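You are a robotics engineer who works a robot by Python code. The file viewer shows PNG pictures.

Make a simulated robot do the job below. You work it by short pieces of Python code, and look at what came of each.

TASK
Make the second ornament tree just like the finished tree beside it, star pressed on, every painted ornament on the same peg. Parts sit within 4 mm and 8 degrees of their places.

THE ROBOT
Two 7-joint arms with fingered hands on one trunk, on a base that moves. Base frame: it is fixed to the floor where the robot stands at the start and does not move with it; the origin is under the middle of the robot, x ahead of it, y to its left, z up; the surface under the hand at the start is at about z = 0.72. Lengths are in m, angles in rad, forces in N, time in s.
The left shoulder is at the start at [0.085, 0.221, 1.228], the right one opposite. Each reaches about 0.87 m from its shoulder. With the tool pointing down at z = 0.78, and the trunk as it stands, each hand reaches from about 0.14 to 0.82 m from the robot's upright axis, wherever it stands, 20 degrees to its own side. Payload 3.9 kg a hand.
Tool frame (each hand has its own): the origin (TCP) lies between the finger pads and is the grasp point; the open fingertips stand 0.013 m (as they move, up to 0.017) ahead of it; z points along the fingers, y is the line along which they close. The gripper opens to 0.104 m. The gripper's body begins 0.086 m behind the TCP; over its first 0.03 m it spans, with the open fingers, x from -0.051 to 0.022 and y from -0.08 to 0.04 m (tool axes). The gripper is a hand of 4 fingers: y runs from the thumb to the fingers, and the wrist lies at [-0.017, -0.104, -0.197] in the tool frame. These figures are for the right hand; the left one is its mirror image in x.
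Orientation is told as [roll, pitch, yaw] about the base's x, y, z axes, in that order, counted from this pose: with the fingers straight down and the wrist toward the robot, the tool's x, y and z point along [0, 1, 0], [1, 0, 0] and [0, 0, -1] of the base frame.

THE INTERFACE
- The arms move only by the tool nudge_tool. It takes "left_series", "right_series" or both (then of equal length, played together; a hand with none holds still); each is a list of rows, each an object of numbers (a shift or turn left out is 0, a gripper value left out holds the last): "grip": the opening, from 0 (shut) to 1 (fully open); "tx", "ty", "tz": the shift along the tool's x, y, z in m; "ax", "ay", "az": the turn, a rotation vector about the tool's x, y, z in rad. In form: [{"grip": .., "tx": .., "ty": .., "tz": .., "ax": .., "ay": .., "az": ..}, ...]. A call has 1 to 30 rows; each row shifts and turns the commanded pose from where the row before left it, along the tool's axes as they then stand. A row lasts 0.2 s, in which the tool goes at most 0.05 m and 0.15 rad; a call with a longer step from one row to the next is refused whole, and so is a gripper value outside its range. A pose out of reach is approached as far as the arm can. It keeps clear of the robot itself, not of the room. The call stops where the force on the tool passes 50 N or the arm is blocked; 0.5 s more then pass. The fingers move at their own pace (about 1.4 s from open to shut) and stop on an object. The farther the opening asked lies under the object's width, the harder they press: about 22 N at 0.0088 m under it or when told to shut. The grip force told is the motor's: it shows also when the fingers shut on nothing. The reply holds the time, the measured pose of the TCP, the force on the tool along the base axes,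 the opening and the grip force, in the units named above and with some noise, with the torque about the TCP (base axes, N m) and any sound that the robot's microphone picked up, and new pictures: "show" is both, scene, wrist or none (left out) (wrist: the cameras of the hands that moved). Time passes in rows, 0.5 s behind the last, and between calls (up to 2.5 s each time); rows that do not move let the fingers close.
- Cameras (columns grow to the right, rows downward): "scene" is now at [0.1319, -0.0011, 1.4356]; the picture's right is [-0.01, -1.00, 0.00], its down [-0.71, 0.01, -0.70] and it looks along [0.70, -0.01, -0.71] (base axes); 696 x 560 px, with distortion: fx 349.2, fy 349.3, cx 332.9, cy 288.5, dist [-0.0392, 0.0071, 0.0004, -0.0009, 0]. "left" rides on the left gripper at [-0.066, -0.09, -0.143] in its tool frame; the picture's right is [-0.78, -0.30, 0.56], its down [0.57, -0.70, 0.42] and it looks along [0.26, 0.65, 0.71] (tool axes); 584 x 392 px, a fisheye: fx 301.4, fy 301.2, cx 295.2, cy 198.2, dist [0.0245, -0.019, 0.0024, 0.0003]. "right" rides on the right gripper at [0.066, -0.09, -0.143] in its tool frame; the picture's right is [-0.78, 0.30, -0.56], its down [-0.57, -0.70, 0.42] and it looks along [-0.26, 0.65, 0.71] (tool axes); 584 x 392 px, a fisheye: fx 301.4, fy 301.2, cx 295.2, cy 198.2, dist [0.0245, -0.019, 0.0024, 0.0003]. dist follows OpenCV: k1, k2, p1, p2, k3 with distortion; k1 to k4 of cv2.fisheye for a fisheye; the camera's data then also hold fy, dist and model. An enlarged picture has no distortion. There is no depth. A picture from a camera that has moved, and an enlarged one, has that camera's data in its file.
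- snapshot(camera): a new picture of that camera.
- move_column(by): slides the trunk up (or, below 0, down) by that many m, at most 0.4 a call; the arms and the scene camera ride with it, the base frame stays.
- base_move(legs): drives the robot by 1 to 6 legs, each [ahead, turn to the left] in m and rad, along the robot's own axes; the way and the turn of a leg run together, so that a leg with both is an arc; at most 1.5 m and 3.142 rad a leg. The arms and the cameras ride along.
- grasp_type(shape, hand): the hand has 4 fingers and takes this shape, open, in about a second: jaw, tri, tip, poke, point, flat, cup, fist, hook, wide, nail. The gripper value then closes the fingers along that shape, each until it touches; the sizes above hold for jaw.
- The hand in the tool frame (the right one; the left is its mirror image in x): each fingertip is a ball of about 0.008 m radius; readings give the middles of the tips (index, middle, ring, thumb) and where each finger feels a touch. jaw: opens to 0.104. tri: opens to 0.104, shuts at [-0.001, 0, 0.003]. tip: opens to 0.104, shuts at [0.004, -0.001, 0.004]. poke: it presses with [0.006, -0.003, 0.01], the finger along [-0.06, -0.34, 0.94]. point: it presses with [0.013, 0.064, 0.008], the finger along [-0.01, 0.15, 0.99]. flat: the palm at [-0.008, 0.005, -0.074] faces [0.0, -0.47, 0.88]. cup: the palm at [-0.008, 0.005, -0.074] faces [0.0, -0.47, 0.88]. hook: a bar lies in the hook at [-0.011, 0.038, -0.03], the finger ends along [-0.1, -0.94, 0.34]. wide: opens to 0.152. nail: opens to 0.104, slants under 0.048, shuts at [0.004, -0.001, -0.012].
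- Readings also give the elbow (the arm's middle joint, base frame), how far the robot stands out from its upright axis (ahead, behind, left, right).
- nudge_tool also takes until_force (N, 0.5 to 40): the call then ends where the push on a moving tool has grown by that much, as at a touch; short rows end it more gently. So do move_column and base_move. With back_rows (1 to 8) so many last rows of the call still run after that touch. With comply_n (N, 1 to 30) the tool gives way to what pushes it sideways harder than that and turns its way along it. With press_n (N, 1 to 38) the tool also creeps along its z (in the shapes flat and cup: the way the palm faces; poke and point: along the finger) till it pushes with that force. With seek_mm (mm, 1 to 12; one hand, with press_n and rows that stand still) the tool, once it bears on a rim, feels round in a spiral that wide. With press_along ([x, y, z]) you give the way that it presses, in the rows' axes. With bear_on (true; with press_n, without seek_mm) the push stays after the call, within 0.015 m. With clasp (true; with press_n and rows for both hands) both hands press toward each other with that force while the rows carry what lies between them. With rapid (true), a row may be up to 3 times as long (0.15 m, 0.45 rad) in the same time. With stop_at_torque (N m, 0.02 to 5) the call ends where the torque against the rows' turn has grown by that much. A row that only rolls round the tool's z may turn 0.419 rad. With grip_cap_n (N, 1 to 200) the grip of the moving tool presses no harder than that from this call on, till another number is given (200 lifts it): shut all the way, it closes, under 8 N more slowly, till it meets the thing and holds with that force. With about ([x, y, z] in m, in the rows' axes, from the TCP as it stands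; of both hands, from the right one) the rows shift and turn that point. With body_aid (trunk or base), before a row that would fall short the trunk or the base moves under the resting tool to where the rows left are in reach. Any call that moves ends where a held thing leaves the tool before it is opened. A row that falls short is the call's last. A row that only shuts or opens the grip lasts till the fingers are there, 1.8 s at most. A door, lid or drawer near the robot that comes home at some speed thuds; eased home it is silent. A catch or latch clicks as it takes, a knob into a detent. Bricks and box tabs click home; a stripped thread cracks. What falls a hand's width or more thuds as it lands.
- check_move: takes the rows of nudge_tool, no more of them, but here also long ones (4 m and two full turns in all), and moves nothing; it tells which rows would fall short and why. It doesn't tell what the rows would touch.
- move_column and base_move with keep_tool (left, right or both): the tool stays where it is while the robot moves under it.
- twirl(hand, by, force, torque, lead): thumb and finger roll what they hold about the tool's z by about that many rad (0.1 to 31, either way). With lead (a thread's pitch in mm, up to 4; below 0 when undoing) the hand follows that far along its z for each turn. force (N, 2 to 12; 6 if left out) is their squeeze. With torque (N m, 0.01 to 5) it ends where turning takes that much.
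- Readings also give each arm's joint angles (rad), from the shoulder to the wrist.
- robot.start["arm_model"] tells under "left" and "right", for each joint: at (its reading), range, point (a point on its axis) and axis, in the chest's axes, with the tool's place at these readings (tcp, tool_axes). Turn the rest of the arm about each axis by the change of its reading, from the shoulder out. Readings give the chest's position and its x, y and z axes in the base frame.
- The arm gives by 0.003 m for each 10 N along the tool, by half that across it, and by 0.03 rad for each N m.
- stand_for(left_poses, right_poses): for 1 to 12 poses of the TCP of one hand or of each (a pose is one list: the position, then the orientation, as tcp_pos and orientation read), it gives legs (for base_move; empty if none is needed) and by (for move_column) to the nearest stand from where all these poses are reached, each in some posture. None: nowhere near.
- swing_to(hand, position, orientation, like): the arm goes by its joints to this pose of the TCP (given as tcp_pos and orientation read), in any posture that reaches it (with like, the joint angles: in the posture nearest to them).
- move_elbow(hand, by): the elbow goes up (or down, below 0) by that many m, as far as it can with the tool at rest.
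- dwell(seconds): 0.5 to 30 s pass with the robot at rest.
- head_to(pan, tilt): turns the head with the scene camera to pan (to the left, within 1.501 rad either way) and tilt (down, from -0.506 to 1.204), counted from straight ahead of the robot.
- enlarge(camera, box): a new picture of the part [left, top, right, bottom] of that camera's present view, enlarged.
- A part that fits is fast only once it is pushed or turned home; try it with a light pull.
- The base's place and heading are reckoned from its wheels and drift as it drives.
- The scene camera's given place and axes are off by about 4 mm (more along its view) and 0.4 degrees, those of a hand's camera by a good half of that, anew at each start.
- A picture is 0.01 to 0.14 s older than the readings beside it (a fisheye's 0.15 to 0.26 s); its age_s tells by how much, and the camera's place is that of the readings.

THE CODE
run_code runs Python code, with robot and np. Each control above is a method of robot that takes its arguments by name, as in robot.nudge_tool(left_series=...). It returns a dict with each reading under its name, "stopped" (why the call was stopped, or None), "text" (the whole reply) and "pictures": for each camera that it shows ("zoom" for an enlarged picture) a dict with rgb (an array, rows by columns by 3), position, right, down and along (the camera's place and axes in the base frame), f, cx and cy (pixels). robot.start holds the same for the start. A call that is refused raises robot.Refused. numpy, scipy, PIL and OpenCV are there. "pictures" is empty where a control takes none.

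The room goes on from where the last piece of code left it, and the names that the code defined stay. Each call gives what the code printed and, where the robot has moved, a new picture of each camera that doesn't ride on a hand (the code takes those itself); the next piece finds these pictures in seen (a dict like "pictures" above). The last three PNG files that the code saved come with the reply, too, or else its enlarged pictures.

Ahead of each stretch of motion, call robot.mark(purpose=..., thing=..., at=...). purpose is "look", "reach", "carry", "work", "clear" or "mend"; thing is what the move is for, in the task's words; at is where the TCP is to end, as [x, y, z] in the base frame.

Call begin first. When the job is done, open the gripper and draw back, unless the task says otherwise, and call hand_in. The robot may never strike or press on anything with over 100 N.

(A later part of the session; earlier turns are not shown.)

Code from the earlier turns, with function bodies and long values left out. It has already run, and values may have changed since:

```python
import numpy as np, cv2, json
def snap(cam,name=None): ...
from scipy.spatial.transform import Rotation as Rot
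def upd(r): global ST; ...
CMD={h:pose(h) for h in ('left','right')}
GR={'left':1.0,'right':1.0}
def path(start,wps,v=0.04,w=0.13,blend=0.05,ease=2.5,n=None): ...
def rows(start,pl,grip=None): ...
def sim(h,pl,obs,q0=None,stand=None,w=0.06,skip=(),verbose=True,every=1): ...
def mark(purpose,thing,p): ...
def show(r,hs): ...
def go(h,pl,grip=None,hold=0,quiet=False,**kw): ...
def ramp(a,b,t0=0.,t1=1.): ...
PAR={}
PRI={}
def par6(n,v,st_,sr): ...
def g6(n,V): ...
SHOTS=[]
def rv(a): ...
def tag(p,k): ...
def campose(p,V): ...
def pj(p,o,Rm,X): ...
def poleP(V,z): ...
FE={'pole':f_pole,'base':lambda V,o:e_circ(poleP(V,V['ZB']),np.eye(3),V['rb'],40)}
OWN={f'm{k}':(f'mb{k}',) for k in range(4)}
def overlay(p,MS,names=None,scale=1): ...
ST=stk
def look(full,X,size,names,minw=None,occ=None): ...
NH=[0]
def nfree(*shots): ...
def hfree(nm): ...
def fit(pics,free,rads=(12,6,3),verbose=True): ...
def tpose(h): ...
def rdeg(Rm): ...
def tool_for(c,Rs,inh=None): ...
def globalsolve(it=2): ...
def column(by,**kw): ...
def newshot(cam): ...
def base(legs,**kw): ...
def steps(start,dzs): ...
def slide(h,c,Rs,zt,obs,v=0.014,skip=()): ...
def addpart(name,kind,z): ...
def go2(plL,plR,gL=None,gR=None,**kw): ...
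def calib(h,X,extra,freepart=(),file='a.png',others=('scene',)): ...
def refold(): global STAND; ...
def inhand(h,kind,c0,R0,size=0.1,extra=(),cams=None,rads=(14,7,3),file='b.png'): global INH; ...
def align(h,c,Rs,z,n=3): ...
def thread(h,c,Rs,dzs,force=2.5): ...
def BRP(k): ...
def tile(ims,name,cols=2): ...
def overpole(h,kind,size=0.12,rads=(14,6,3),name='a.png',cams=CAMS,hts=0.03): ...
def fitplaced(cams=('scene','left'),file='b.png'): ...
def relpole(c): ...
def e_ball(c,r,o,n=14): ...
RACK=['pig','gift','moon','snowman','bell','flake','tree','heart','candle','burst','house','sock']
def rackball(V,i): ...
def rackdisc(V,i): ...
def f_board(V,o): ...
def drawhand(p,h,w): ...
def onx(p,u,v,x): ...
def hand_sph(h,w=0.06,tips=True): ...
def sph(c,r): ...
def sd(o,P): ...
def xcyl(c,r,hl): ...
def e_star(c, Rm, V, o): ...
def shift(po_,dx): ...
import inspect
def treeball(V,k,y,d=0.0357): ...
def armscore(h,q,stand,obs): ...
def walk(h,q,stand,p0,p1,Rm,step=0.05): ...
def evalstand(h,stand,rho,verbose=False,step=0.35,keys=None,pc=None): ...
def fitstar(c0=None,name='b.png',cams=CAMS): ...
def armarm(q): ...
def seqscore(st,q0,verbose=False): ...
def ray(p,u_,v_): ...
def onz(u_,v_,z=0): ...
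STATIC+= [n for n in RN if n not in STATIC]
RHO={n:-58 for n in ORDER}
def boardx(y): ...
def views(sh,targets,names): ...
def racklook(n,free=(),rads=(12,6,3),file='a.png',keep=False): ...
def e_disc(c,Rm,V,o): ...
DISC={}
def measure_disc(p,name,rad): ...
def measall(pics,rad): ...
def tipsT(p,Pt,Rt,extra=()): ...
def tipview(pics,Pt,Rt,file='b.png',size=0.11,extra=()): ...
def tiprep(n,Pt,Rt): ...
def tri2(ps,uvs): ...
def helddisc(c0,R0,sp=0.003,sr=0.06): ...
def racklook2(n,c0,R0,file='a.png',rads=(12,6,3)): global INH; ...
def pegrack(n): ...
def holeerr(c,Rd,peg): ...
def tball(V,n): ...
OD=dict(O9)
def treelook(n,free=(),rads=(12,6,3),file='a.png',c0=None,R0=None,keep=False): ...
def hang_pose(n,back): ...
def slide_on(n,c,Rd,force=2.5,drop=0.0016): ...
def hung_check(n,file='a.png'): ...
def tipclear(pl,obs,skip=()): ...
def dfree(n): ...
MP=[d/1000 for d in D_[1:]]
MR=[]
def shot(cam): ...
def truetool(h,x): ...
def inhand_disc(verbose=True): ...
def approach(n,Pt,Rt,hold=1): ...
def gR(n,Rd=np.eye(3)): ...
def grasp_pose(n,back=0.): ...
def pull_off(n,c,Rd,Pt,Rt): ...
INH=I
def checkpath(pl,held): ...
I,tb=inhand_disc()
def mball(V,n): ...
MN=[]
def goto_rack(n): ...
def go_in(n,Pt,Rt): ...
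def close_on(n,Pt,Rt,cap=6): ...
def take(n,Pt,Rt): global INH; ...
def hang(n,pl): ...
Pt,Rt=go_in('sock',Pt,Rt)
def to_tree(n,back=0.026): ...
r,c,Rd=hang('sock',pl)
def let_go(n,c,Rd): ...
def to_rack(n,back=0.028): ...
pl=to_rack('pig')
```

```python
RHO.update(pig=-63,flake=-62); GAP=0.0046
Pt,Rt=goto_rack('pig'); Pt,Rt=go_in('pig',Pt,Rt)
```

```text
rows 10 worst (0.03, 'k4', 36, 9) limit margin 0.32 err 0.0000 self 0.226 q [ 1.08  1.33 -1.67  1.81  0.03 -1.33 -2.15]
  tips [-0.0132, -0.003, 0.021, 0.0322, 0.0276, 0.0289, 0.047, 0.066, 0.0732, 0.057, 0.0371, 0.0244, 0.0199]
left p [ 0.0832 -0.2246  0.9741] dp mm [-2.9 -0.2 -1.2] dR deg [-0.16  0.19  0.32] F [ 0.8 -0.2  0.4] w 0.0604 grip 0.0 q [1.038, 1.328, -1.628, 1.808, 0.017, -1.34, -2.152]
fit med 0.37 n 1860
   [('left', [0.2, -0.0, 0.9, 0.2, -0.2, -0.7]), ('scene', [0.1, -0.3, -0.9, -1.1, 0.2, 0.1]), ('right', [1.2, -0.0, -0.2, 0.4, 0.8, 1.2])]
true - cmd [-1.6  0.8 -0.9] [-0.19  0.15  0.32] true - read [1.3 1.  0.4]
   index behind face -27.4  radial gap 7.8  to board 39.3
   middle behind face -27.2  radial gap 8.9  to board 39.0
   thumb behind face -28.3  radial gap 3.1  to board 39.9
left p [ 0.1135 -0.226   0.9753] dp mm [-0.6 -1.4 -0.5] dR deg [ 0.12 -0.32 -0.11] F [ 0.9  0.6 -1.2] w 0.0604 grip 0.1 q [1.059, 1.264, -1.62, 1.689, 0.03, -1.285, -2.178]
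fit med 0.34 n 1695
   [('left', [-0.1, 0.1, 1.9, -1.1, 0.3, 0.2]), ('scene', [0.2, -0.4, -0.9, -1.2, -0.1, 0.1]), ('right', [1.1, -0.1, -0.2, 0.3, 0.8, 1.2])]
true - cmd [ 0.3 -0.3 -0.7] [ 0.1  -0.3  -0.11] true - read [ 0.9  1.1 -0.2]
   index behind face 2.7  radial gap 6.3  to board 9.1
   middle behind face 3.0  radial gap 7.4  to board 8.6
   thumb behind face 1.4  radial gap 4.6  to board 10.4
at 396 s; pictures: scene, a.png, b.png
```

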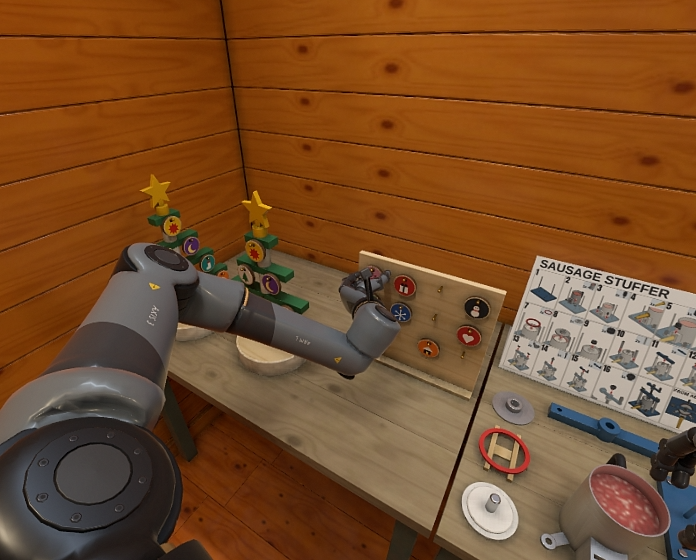

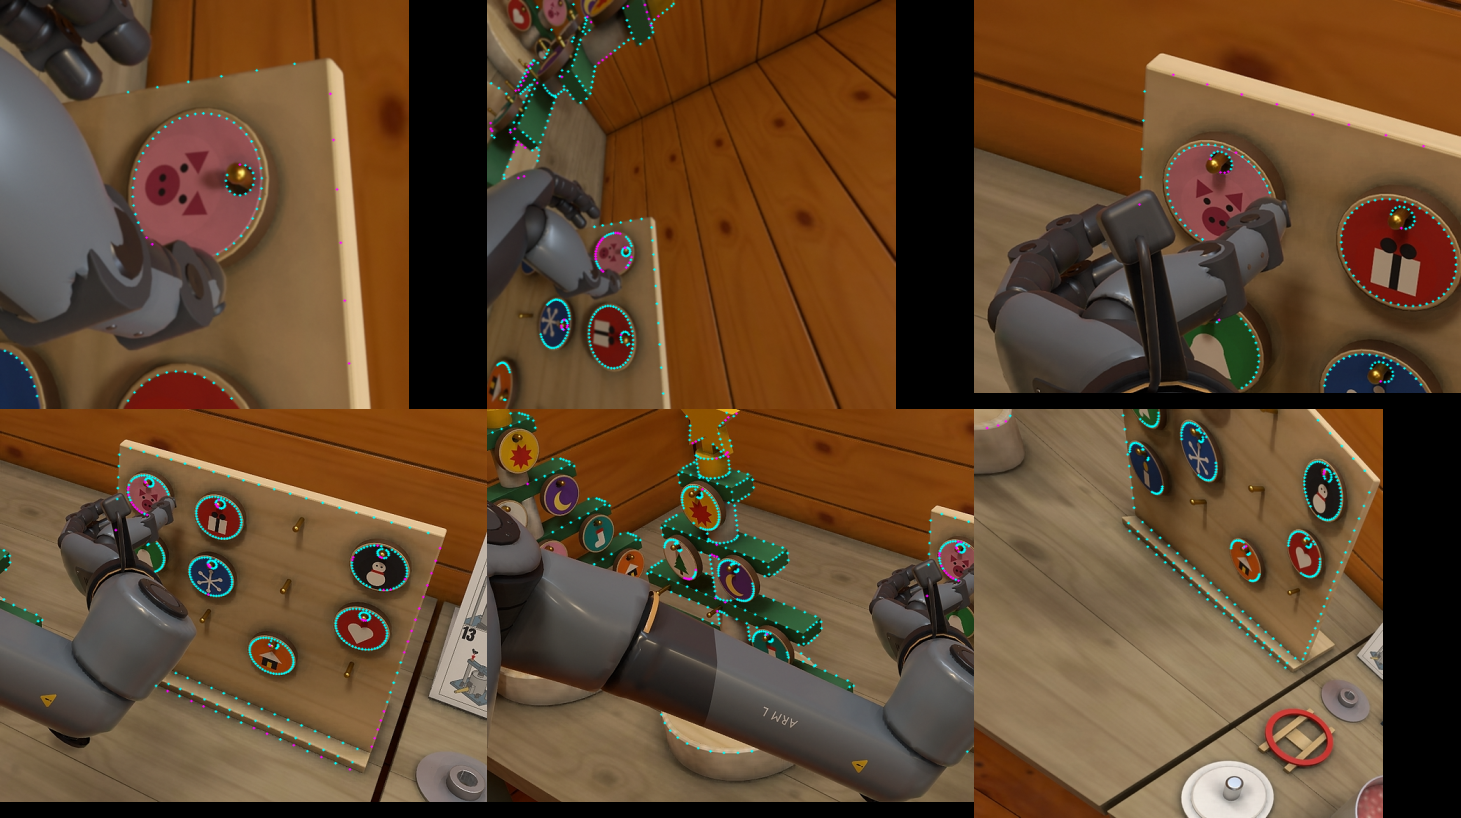

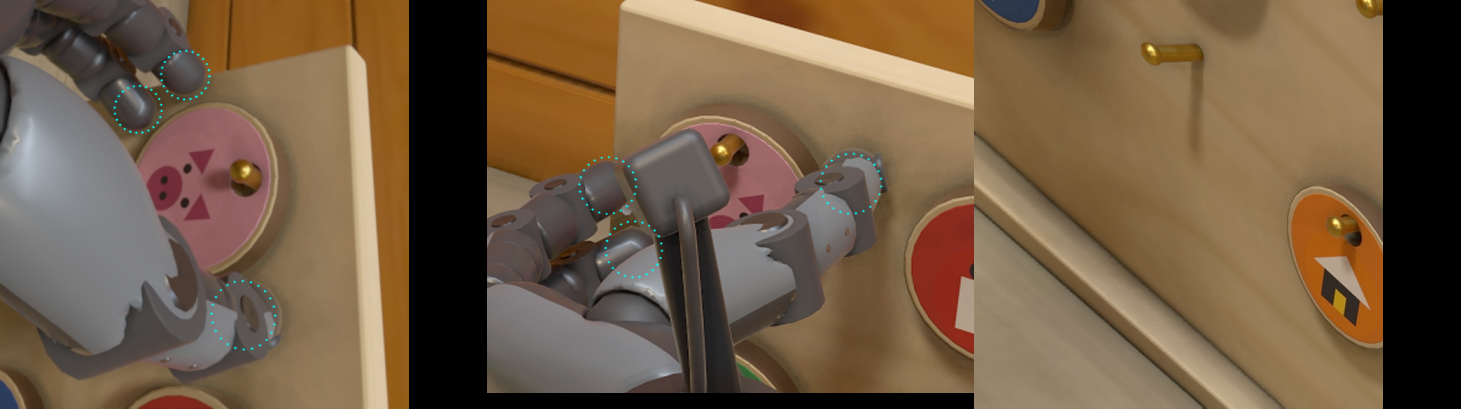

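```python
r,tb=take('pig',Pt,Rt)
def to_tree(n,back=0.026):
    S0=CMD['left']; tp=tool_for(*hang_pose(n,back))
    wps=[(S0[0]+[-0.05,0.001,0.002],S0[1],0.04),(np.array([-0.072,min(-0.215,S0[0][1]*0.7),0.6*S0[0][2]+0.4*tp[0][2]]),S0[1],0.09),(tp[0]+[-0.036,-0.02,0],tp[1],0.035),tp]
    return path(S0,wps,v=0.036,ease=3.5)
pl=to_tree('pig'); checkpath(pl,True)
```

```text
off by [-0.3  0.3  0.7]
left p [ 0.1135 -0.2259  0.9754] dp mm [-0.9 -1.   0.3] dR deg [ 0.02 -0.02  0.  ] F [ 0.2 -0.4  0.7] w 0.046 grip 6.2 q [1.059, 1.265, -1.62, 1.689, 0.03, -1.285, -2.176]
  > left_mean force: [-0.16, -0.12, -0.21]
  > left_touch: [[-0.0077, 0.0256, 0.0047], [0.0105, 0.0234, 0.004], -, [-0.0005, -0.0255, 0.0035]]
  > right_mean force: [0.14, 0.01, -0.32]
fit med 0.32 n 1663
disc moved mm [-2.5 -1.8  2.6] rot [ 1.98 -1.5  -0.75] sig [0.9, 0.4, 0.5, 8.8, 8.5, 11.4]
true - cmd [0.3 0.2 1.2] [ 0.01 -0.04  0.01]
  tips behind face [4.8, 4.3, 4.9]
hole err [ 1.  -2.4  0.4]
STOPPED: stopped in row 7 (left hand): the force on the tool changed by as much as was asked; the commanded pose now lies on the row's line, as far along as the tool got
left p [ 0.1058 -0.2236  0.9748] dp mm [0. 0. 0.] dR deg [0. 0. 0.] F [-0.6 -0.8  0.7] w 0.0448 grip 5.7 q [1.073, 1.292, -1.649, 1.726, 0.028, -1.293, -2.159]
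  > left_touch: [[-0.0073, 0.0233, 0.0058], [0.0098, 0.0226, 0.0035], -, [0.0002, -0.0266, 0.0024]]
  in hand mm [-0.3 -1.   2.6] tips behind face [-0.7, 0.7, 1.8]
rows 15 worst (0.017, 'k4', 36, 0) limit margin 0.34 err 0.0000 self 0.223 q [ 0.75  1.73 -1.84  1.7  -0.49 -0.93 -1.55]
  tips [0.0133, 0.0207, 0.0382, 0.0693, 0.078, 0.0664, 0.0471, 0.0318, 0.0318, 0.0335, 0.0355, 0.034, 0.0194, 0.0064, 0.002]
  disc [0.0067, 0.0139, 0.0373, 0.0709, 0.0928, 0.0818, 0.061, 0.0417, 0.0374, 0.0392, 0.041, 0.0391, 0.0245, 0.0114, 0.0071]
   every row is in reach
at 399 s; pictures: scene, a.png, b.png
```

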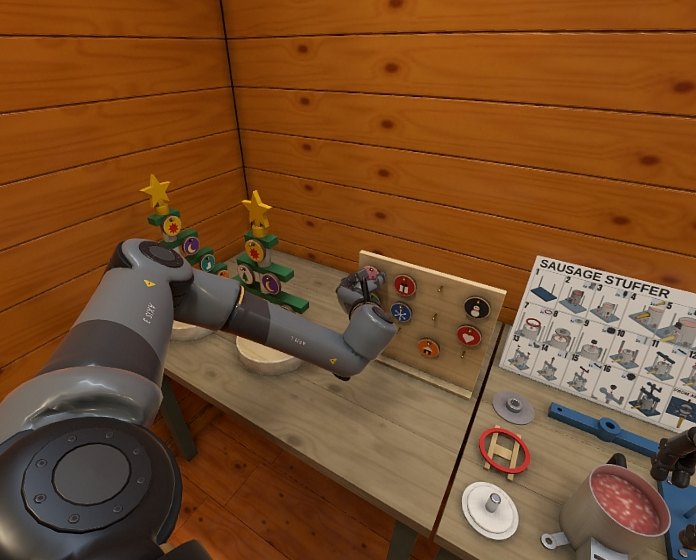

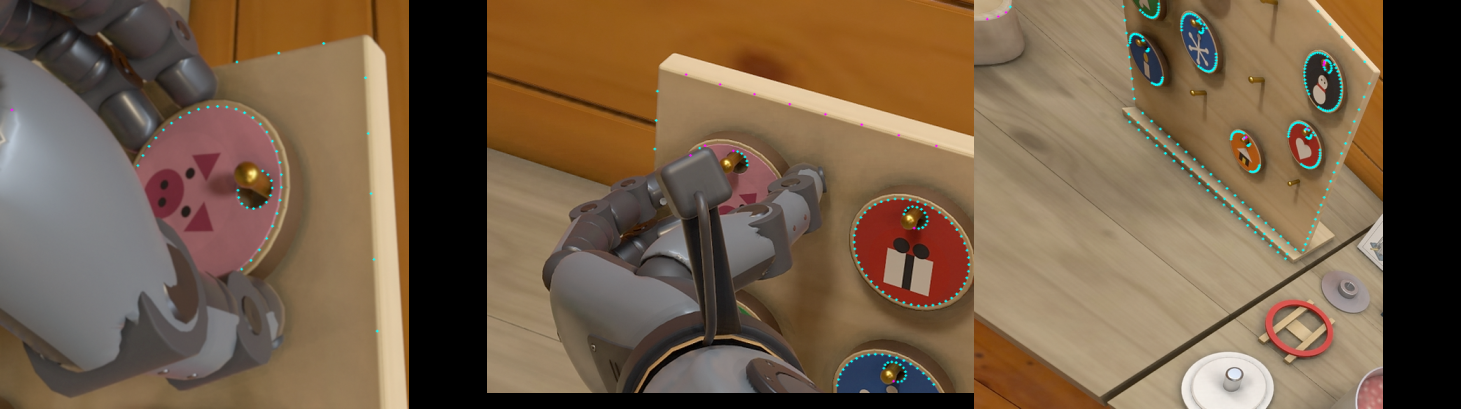

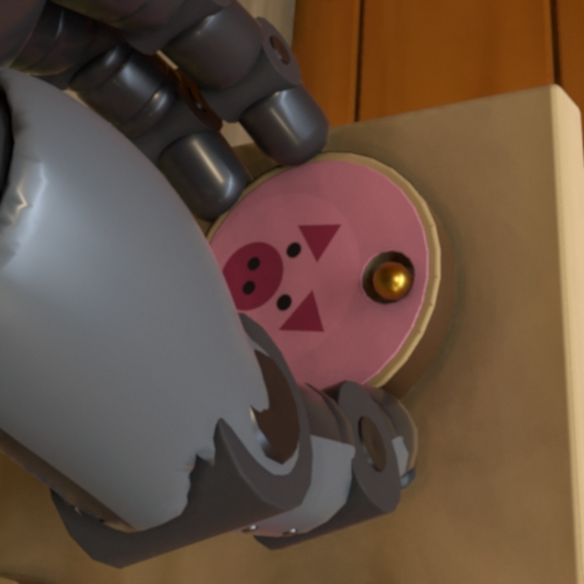

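```python
_measure_disc=measure_disc
def measure_disc(p,name,rad):
    if name.startswith('h') and SHOTS[p['shot']]['cam']!='left' and len(p.get('hands',[])):
        H_=p['hands']; p['hands']=H_*[1,1,1,0.45]
        try: return _measure_disc(p,name,rad)
        finally: p['hands']=H_
    return _measure_disc(p,name,rad)
P_,R_=tpose('left'); c1,R1=rackdisc(PAR,0)
c,Rd,Pt,Rt,pics=racklook2('pig',c1+[-0.006,0.002,0],R1@rv(np.radians([0,5,0])),rads=(16,10,5,3))
print('hole err',np.round(holeerr(c,Rd,pegrack('pig'))*1000,1)); print(np.round(INH[0]*1000,1),rdeg(INH[1]@I[1].T))
sh=[shot(c_) for c_ in ('left','scene')]; tile([(255*(look(x,pegrack('pig')+[-0.006,0,-0.008],0.055,[],minw=24)['rgb']/255.)**0.75).astype(np.uint8) for x in sh],'b.png')
```

```text
fit med 0.32 n 1697
disc moved mm [-8.6  1.5  2.2] rot [ 3.74  4.57 -5.72] sig [0.8, 0.4, 0.5, 8.1, 8.7, 12.5]
true - cmd [0.7 1.3 1.6] [ 0.01 -0.03  0.03]
  tips behind face [0.9, 2.5, 3.8]
hole err [-3.3 -0.  -0.5]
[-1.  -2.2  0.8] [1.42 7.49 0.04]
at 399 s; pictures: a.png, b.png
```

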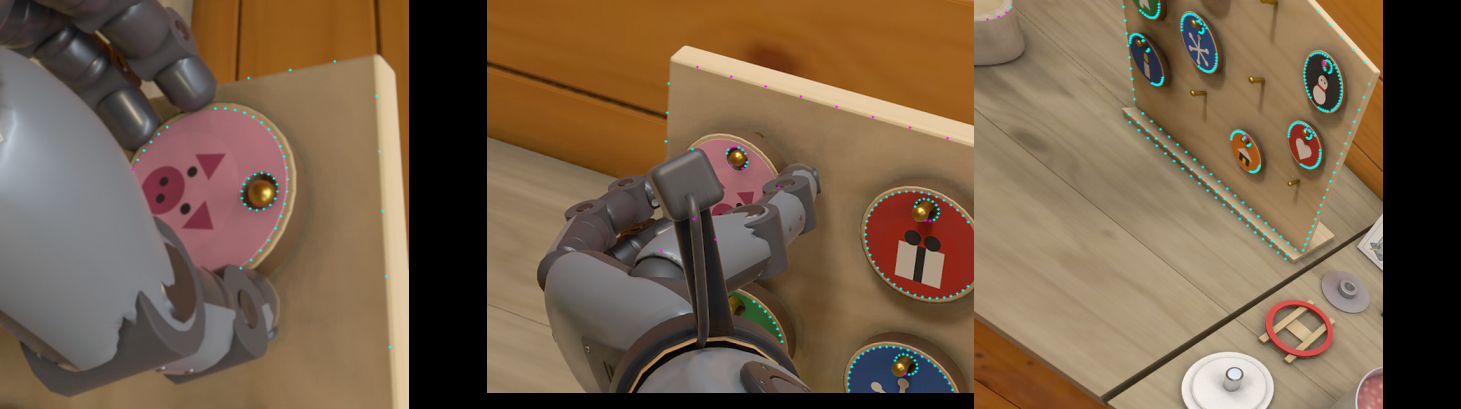

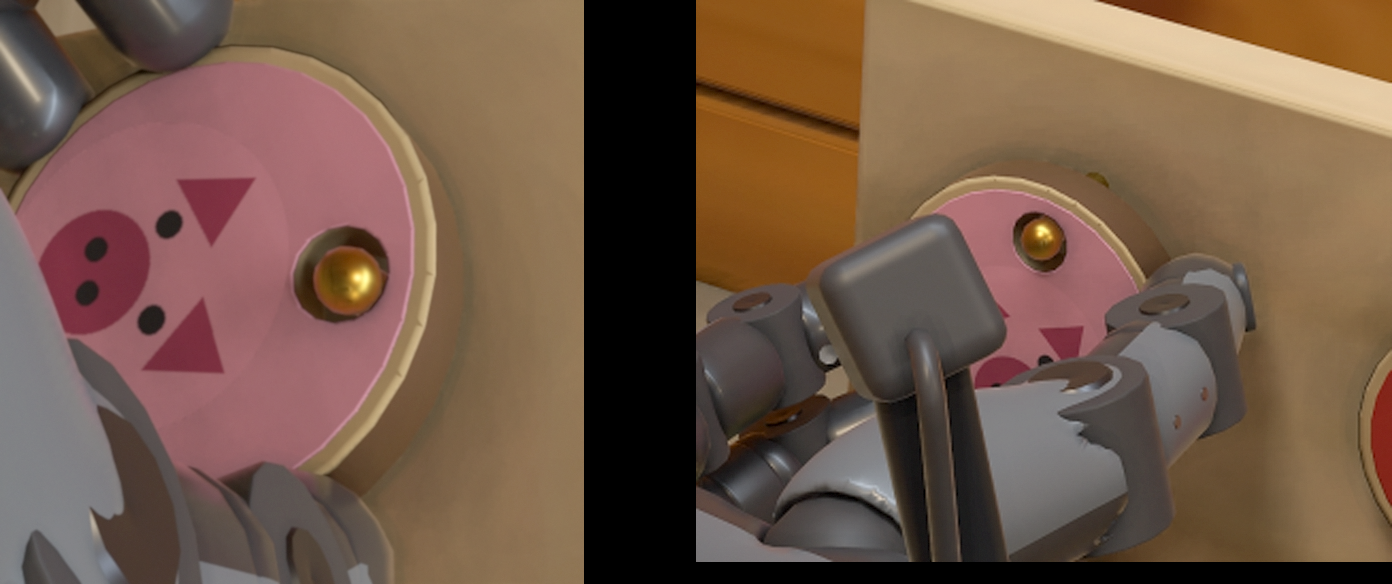

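```python
k_l=[p['shot'] for p in pics if SHOTS[p['shot']]['cam']=='left'][0]; k_s=[p['shot'] for p in pics if SHOTS[p['shot']]['cam']=='scene'][0]
ZZ=[]
for cam,k in (('left',k_l),('scene',k_s)):
    x=dict(snap(cam)); tag(x,k); x['cam']=cam; x['hands']=[]; ZZ.append(look(x,pegrack('pig')+[-0.006,0,-0.008],0.055,[],minw=24))
B_,e1=tri2(ZZ,[(349,281),(1041-696,239)]); H_,e2=tri2(ZZ,[(341,274),(1041-696,241)])
print('ball',B_,e1,'model',rackball(PAR,0)); print('hole',H_,e2,'fit',c+Rd[:,2]*PAR['oh'],'hole-ball',np.round((H_-B_)*1000,1))
REF={}; CUR=['pig']
src=inspect.getsource(_measure_disc).replace('def measure_disc','def measure_disc2')
src=src.replace("ii=ii[~occluded(P[ii],o,occ,p.get('hands',[]))]; ring=ii[ii<48]",
"cam=SHOTS[p['shot']]['cam']; own=name.startswith('h') and cam!='left' and (CUR[0],cam) in REF\n    ii=ii[~occluded(P[ii],o,occ,[] if own else p.get('hands',[]))]; ring=ii[ii<48]")
src=src.replace("    s_=np.arange(-rad-1","    if name[0]=='d' and len(ring)>40 and mm[ring].mean()>1.2: REF[(RACK[int(name[1:])],cam)]=ref\n    if name.startswith('mo_') and cam=='scene' and len(ring)>40: REF.setdefault((name[3:],cam),ref)\n    if own: ref=REF[(CUR[0],cam)]\n    s_=np.arange(-rad-1")
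src=src.replace("&(good[a,j]>0.12)","&(good[a,j]>0.12)&((din[a,j]<0.33)|(not own))")
exec(src); measure_disc=measure_disc2
x=shot('scene'); ps=[look(x,(-0.025,0.27,0.93),0.3,MN),look(x,(0.115,-0.34,0.9),0.36,STATIC)]
for cam in ('right',): x=shot(cam); ps.append(look(x,(0.115,-0.38,0.9),0.3,STATIC))
measall(ps,4); print({k:np.round(v,2).tolist() for k,v in REF.items()})
```

```text
ball [ 0.094  -0.2309  1.0036] [np.float64(0.6), np.float64(0.6)] model [ 0.1078 -0.2253  0.9944]
hole [ 0.0985 -0.2289  1.0003] [np.float64(0.55), np.float64(0.55)] fit [ 0.1086 -0.2249  0.9948] hole-ball [ 4.4  2.  -3.3]
{('gift', 'scene'): [1.3700000047683716, -0.3799999952316284, 2.009999990463257], ('snowman', 'scene'): [0.14000000059604645, -0.10999999940395355, 2.0199999809265137], ('flake', 'scene'): [-0.33000001311302185, 0.4399999976158142, 2.119999885559082], ('heart', 'scene'): [1.3700000047683716, -0.3700000047683716, 2.009999990463257], ('house', 'scene'): [0.7900000214576721, -1.4199999570846558, 2.180000066757202], ('heart', 'right'): [1.340000033378601, -0.38999998569488525, 2.0299999713897705], ('house', 'right'): [0.7699999809265137, -1.3899999856948853, 2.190000057220459]}
at 399 s; pictures: 1801_zoom.png, 1802_zoom.png, 1804_zoom.png
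```

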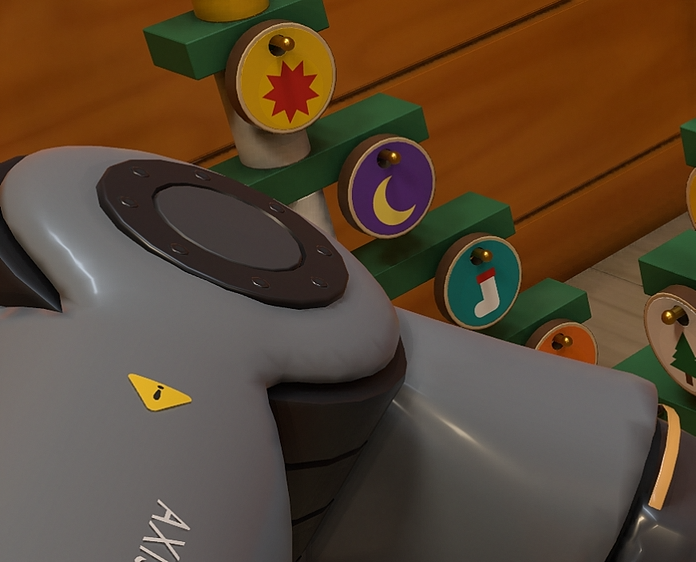

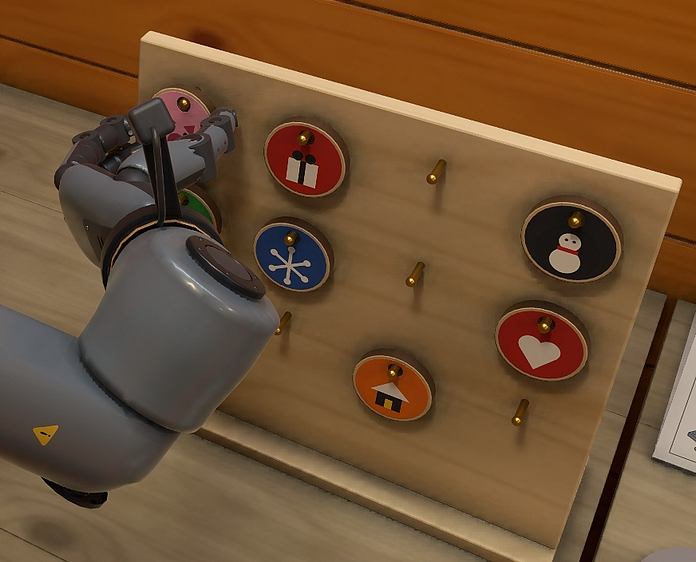

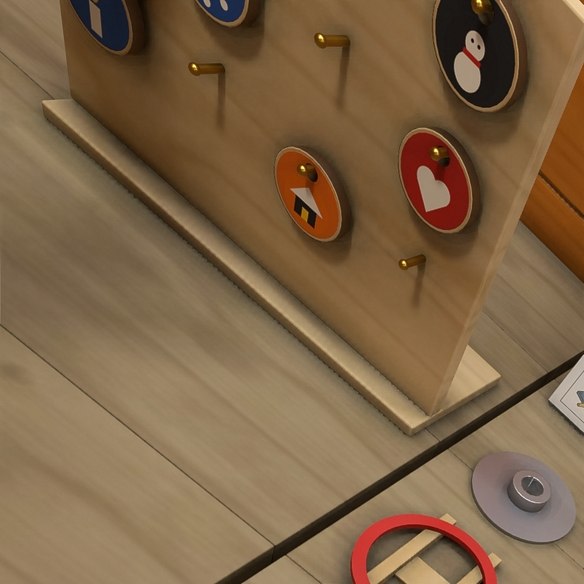

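```python
def toolV(x,V):
    o,Rc=campose(x,V); m=g6('mleft',V); Rn=x['Rn']; pn=x['pn']; Rt=Rc@(Rn@rv(m[3:])).T; return o-Rt@(pn+Rn@m[:3]),Rt
def helddisc_on(x,I0,sz=0.0015,sr=0.06):
    x['Rn']=Rot.from_matrix(np.array(MR)).mean().as_matrix(); x['pn']=np.mean(MP,0)
    NH[0]+=1; nm=f'h{NH[0]}_'; par6(nm,np.zeros(6),0.0006,sr); PRI[nm+'2']=(0,sz)
    def po(V):
        P,Rm=toolV(x,V); d=g6(nm,V); return P+Rm@(I0[0]+d[:3]),Rm@rv(d[3:])@I0[1]
    FE[nm]=lambda V,o:e_disc(*po(V),V,o); DISC[nm]=po; return nm,po
def e_ball2(c,r,o,n=20):
    P,T_,v=e_ball(c,r,o,n); return P,T_,v
print(OWN.get('k0'),FE['k0'](PAR,np.array([0,0,1.]))[2])
def racklook2(n,I0,prev=None,file='a.png',rads=(14,7,3),sr=0.06):
    global INH
    CUR[0]=n; i=RACK.index(n); sh=[shot(c_) for c_ in ('left','scene','right')]
    if prev is not None:
        for x in sh:
            k0=[p['shot'] for p in prev if SHOTS[p['shot']]['cam']==x['cam']]
            if k0:
                for j in range(6): v=PAR[f'n{k0[0]}_{j}']; PAR[f"n{x['shot']}_{j}"]=v; PRI[f"n{x['shot']}_{j}"]=(v,0.00025 if j<3 else 0.0006)
    nm,po=helddisc_on(sh[0],I0,sr=sr); X=po(PAR)[0]
    pics=views(sh,[(X,0.09,'lsr'),(X+[0,-0.03,-0.02],0.2,'l'),(X+[0,0,0.03],0.26,'lr'),((0.115,-0.34,0.88),0.42,'sr'),(poleP(PAR,0.9),0.45,'s')],STATIC)
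    for p in pics:
        p['occ'][nm]=xcyl(X+[0.0041,0,0],0.026,0.0041)
        if p['f']/np.linalg.norm(p['p0']-X)>2500: p['names']=p['names']+[nm]
    M,sg=fit(pics,nfree(*sh)+hfree(nm),rads); c,Rd=po(PAR); Pt,Rt=toolV(sh[0],PAR); c1,R1=rackdisc(PAR,i); INH=(Rt.T@(c-Pt),Rt.T@Rd)
    print('disc moved mm',np.round((c-c1)*1000,1),'rot',rdeg(Rd),'in hand',np.round(INH[0]*1000,1),'pts',[(SHOTS[m['p']['shot']]['cam'],len(m['i'])) for m in M if m['name']==nm])
    print('true - cmd',np.round((Pt-CMD['left'][0])*1000,1),rdeg(Rt@CMD['left'][1].T),'tips behind face',[round(float((Rd.T@(Pt+Rt@ft-c))[0])*1000,1) for ft in np.array(ST['left_fingertips'])[[0,1,3]]])
    # the ball as the hand camera sees it
    p=pics[0]; o,Rc=campose(p,PAR); b=rackball(PAR,i); im=(255*(overlay(p,M)/255.)**0.75).astype(np.uint8)
    for x in pj(p,o,Rc,e_ball(b,PAR['rball'],o,24)[0]): cv2.circle(im,(int(x[0]*4),int(x[1]*4)),3,(0,255,0),-1,cv2.LINE_AA,2)
    if file: tile([im]+[(255*(overlay(p,M)/255.)**0.75).astype(np.uint8) for p in [p for p in pics if SHOTS[p['shot']]['cam']=='scene'][:1]],file,2)
    return c,Rd,Pt,Rt,pics
I0=(np.array([-0.0006,-0.002,0.0005]),INH[1])
c,Rd,Pt,Rt,pics=racklook2('pig',I0); print('hole err',np.round(holeerr(c,Rd,pegrack('pig'))*1000,1), pegrack('pig'),rackball(PAR,0))
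```

```text
None [False False False  True  True  True  True  True  True  True  True  True False False]
fit med 0.35 n 1818
disc moved mm [-7.9  2.   1.4] rot [ 3.78  5.09 -5.45] in hand [-0.8 -1.8  1.5] pts [('left', 42), ('scene', 30)]
true - cmd [0.6 1.5 1.3] [0.02 0.01 0.02] tips behind face [0.3, 2.0, 2.8]
hole err [-2.5  0.5 -1.4] [ 0.1159 -0.2253  0.995 ] [ 0.1078 -0.2253  0.9944]
at 399 s; pictures: a.png
```

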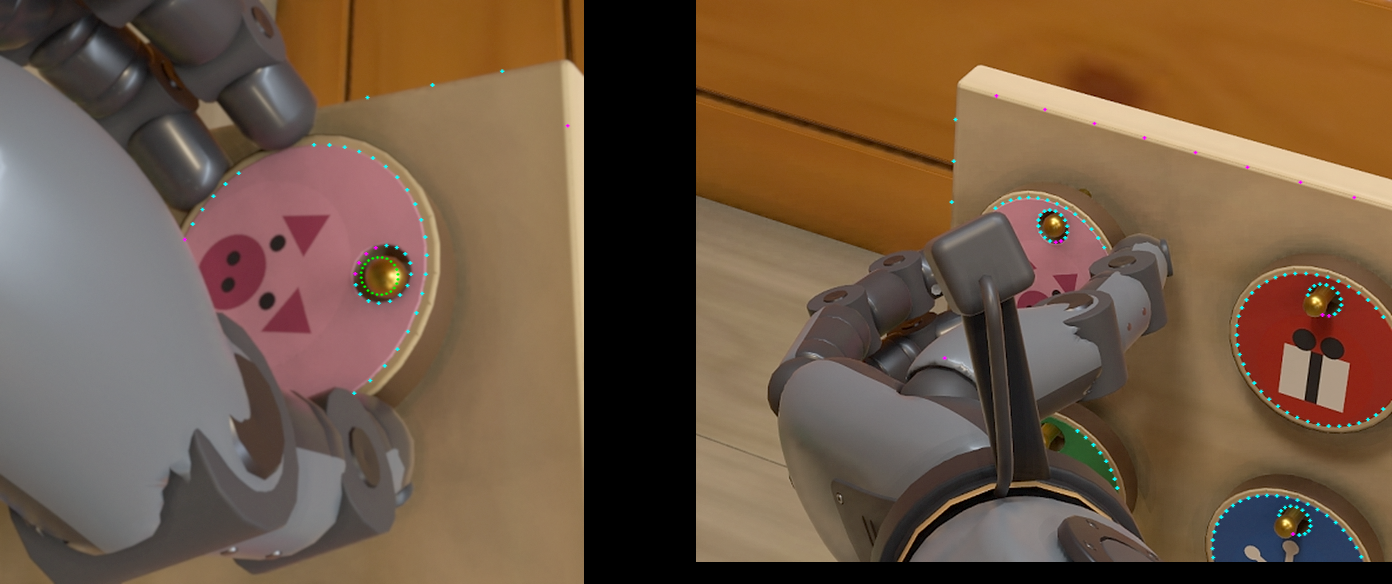

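```python
CMD['left']=(Pt,Rt); mark('mend','pig ornament',Pt-[0.016,0,0])
hc=c+Rd[:,2]*PAR['oh']+Rd[:,0]*0.004; pg=pegrack('pig'); ht=np.array([hc[0],pg[1],pg[2]])
rot=Rot.from_matrix(Rd.T).as_rotvec(); rot[0]=0
pl=[]
for f,x in ((0.25,0),(0.6,0),(0.9,0),(1,0.001),(1,0.003),(1,0.006),(1,0.01),(1,0.015)):
    D=rv(rot*f); pl.append((hc+(ht-hc)*f+D@(Pt-hc)-[x,0,0],D@Rt,1))
print(np.round((pl[3][0]-Pt)*1000,1))
r=go('left',pl,until_force=2.2)
c,Rd,Pt,Rt,pics=racklook2('pig',INH); print('hole err',np.round(holeerr(c,Rd,pegrack('pig'))*1000,1))
```

```text
[ 0.4 -1.1  0.8]
STOPPED: stopped in row 8 (left hand): the held thing left the tool; the commanded pose is now the measured one
left p [ 0.094  -0.2238  0.9768] dp mm [0. 0. 0.] dR deg [0. 0. 0.] F [ 0.6  0.1 -0.1] w 0.024 grip 0.0 q [1.045, 1.232, -1.639, 1.705, 0.0, -1.435, -2.072]
fit med 0.36 n 1825
disc moved mm [-20.3   1.3   1.5] rot [ 7.85 -2.24 -0.48] in hand [-0.7 -1.7  0.2] pts [('left', 3), ('scene', 5)]
true - cmd [ 1.4  1.1 -0.6] [-0.01 -0.02 -0.01] tips behind face [1.3, 3.3, 4.2]
hole err [-17.   -1.   -0.9]
at 402 s; pictures: scene, a.png
```

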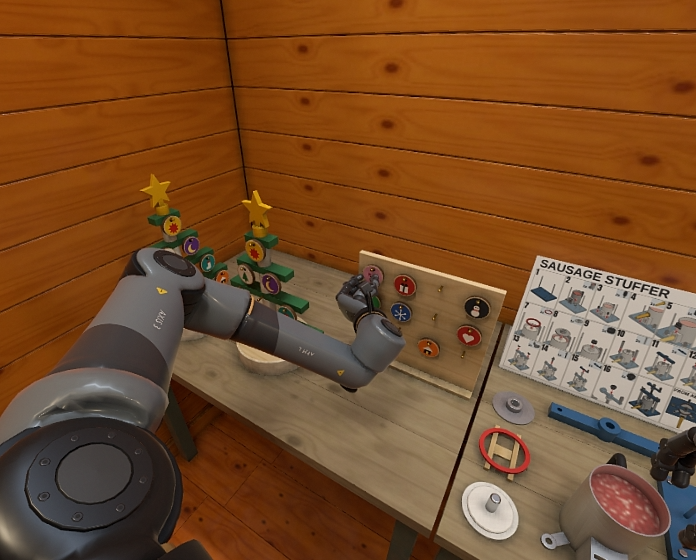

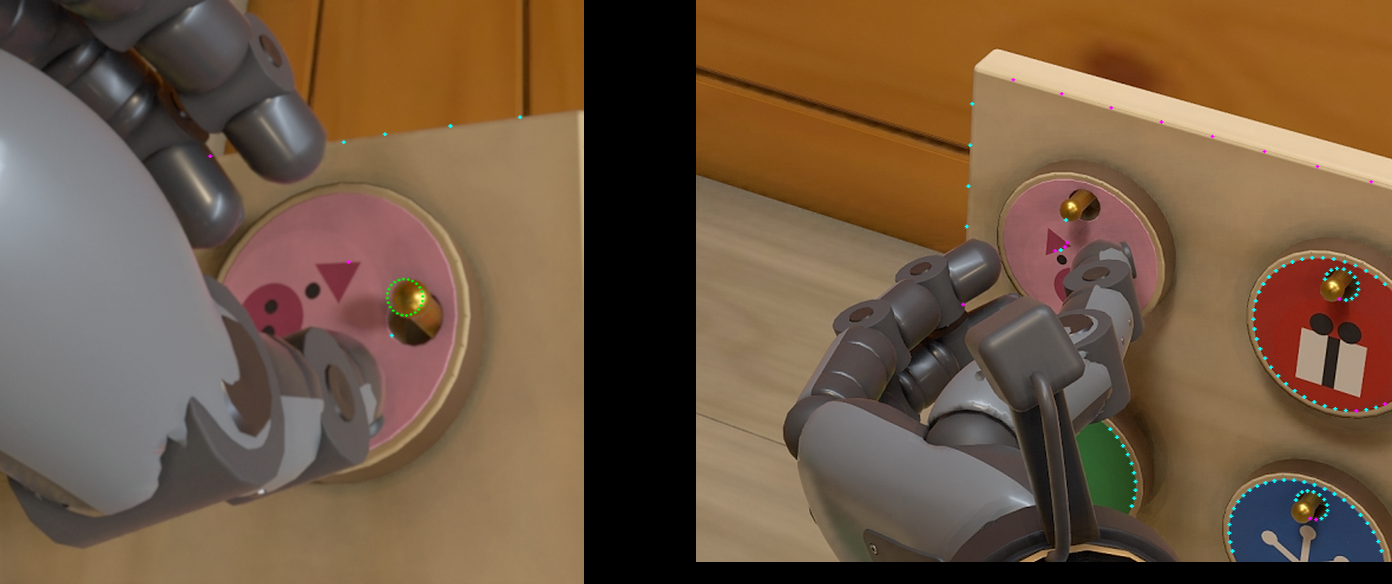

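```python
print(ST['left_fingertips'],ST['left_width'])
STATIC.append('d0')
PRI['d0x']=(0.010,0.003); PRI['d0y']=(0,0.002); PRI['d0z']=(-0.0187,0.0006); PRI['d0a']=(0,0.08); PRI['d0p']=(0,0.05); PRI['d0r']=(0,0.1); PAR['d0x']=0.010
FE['k0']=lambda V,o:(lambda P,T_,v:(P,T_,np.ones(len(P),bool)))(*e_ball(rackball(V,0)+[0,0,0.0005],V['rball'],o,16))
Pt,Rt,pics,M,sg=racklook('pig',dfree('pig'),rads=(18,10,5,3))
print([round(float(PAR[f'd0{k}'])*1000,1) for k in 'xyz'],[round(float(np.degrees(PAR[f'd0{k}'])),1) for k in 'arp'],[round(float(sg[f'd0{k}'])*1000,1) for k in 'xyzarp']); tiprep('pig',Pt,Rt)
sh=[shot(c_) for c_ in ('left','scene')]; tile([(255*(look(x,pegrack('pig')+[0,0,-0.012],0.07,[],minw=24)['rgb']/255.)**0.75).astype(np.uint8) for x in sh],'b.png')
```

```text
[[-0.0093, 0.02, 0.0037], [0.0113, 0.0186, 0.0039], [0.03, -0.0069, -0.0534], [0.0003, -0.0214, 0.0029]] 0.024
fit med 0.34 n 1759
   [('left', [0.8, -0.7, 1.4, 0.4, 1.0, 0.5]), ('scene', [0.1, -0.3, -0.9, -1.2, 0.1, 0.0]), ('right', [1.1, -0.1, -0.2, 0.4, 0.8, 1.1])]
true - cmd [ 0.9  0.8 -0.3] [-0.05  0.03 -0.02] true - read [ 0.9  0.8 -0.3]
[8.9, 0.0, -17.9] [3.2, 1.0, -2.1] [0.5, 0.2, 0.2, 9.5, 8.6, 15.0]
   index behind face -18.6  radial gap -7.8  to board 30.9
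   middle behind face -17.3  radial gap -10.3  to board 28.3
   thumb behind face -18.4  radial gap -14.6  to board 28.9
at 402 s; pictures: a.png, b.png
```

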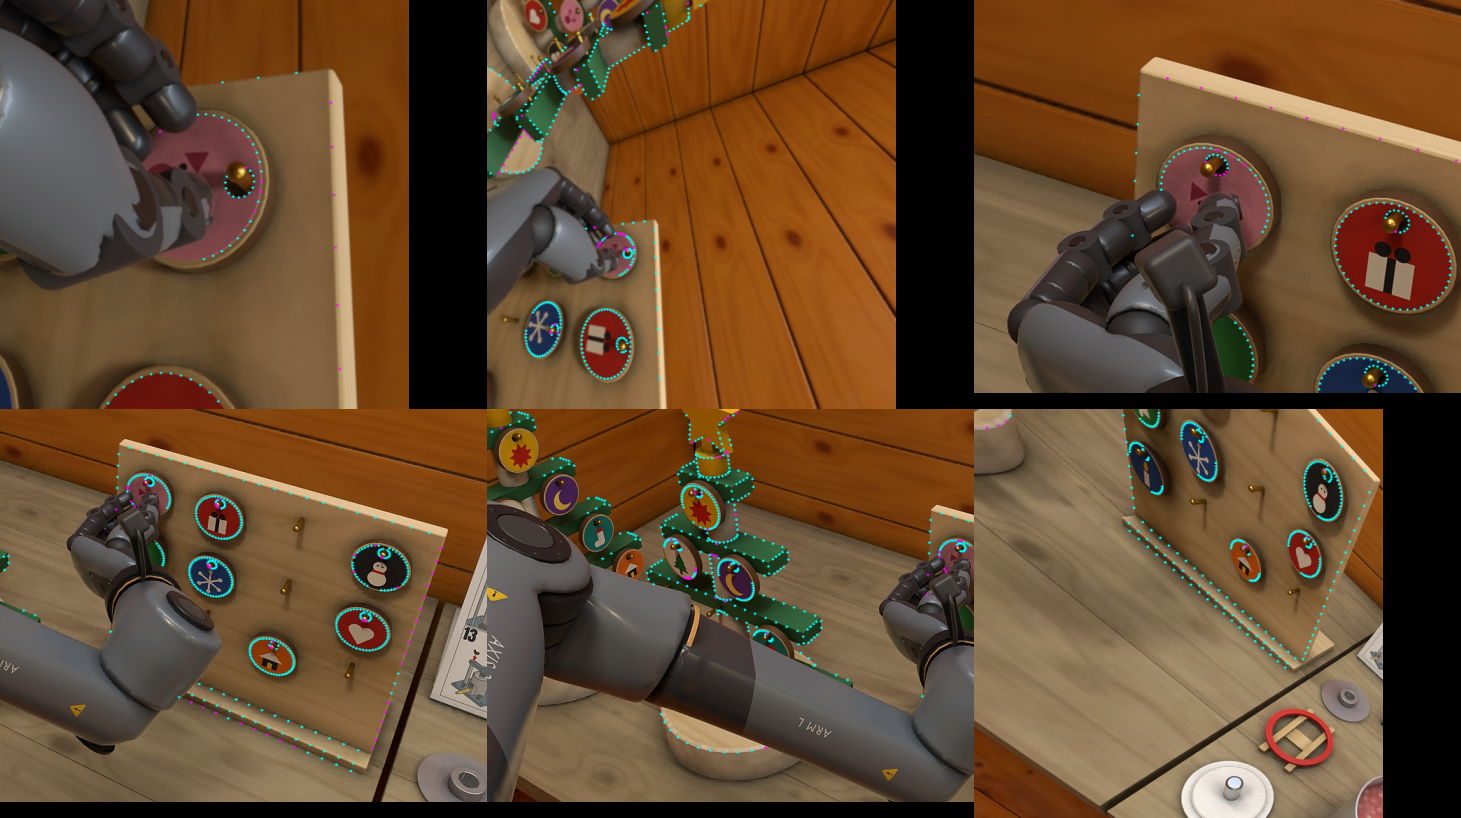

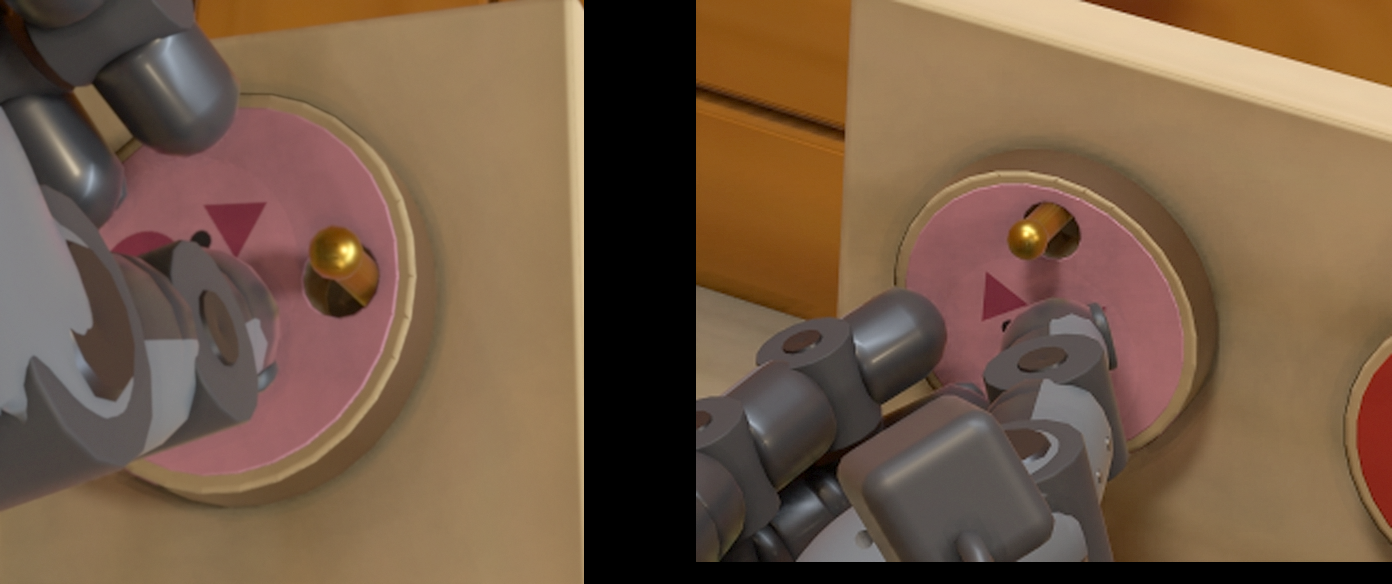

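```python
PRI['d0z']=(-0.0187,0.00012); PAR['d0z']=-0.0187; PAR['d0x']=0.0099
CMD['left']=(Pt,Rt); pre=grasp_pose('pig',0.022); mark('mend','pig ornament',grasp_pose('pig')[0])
pl=path(CMD['left'],[pre],n=6)
r=go('left',pl,grip=ramp(0.1,0.585,0,0.8),hold=1)
Pt,Rt,pics,M,sg=racklook('pig',dfree('pig'),rads=(12,6,3))
print([round(float(PAR[f'd0{k}'])*1000,1) for k in 'xyz'],[round(float(np.degrees(PAR[f'd0{k}'])),1) for k in 'arp'],[round(float(sg[f'd0{k}'])*1000,1) for k in 'xyzarp']); tiprep('pig',Pt,Rt); print(REF.keys())
```

```text
left p [ 0.091  -0.224   0.9745] dp mm [-1.1  0.7 -0.9] dR deg [ 0.07 -0.27  0.27] F [ 0.1 -1.2 -0.5] w 0.0596 grip 0.2 q [1.056, 1.312, -1.642, 1.782, 0.021, -1.332, -2.15]
fit med 0.34 n 1786
   [('left', [0.1, -0.0, 1.0, 0.1, 0.0, 1.3]), ('scene', [0.1, -0.4, -0.9, -1.2, 0.1, 0.1]), ('right', [1.2, -0.0, -0.2, 0.3, 0.8, 1.2])]
true - cmd [-0.2 -0.4 -0.4] [-0.01 -0.3   0.27] true - read [ 0.9 -1.   0.4]
[9.8, 0.5, -18.7] [2.8, 1.1, -0.5] [0.2, 0.1, 0.1, 9.0, 8.4, 5.9]
   index behind face -20.9  radial gap 4.7  to board 32.6
   middle behind face -20.6  radial gap 7.3  to board 31.7
   thumb behind face -24.7  radial gap 4.4  to board 33.3
dict_keys([('gift', 'scene'), ('snowman', 'scene'), ('flake', 'scene'), ('heart', 'scene'), ('house', 'scene'), ('heart', 'right'), ('house', 'right'), ('flake', 'left'), ('snowman', 'right'), ('gift', 'left'), ('pig', 'left')])
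at 404 s; pictures: scene, a.png
```

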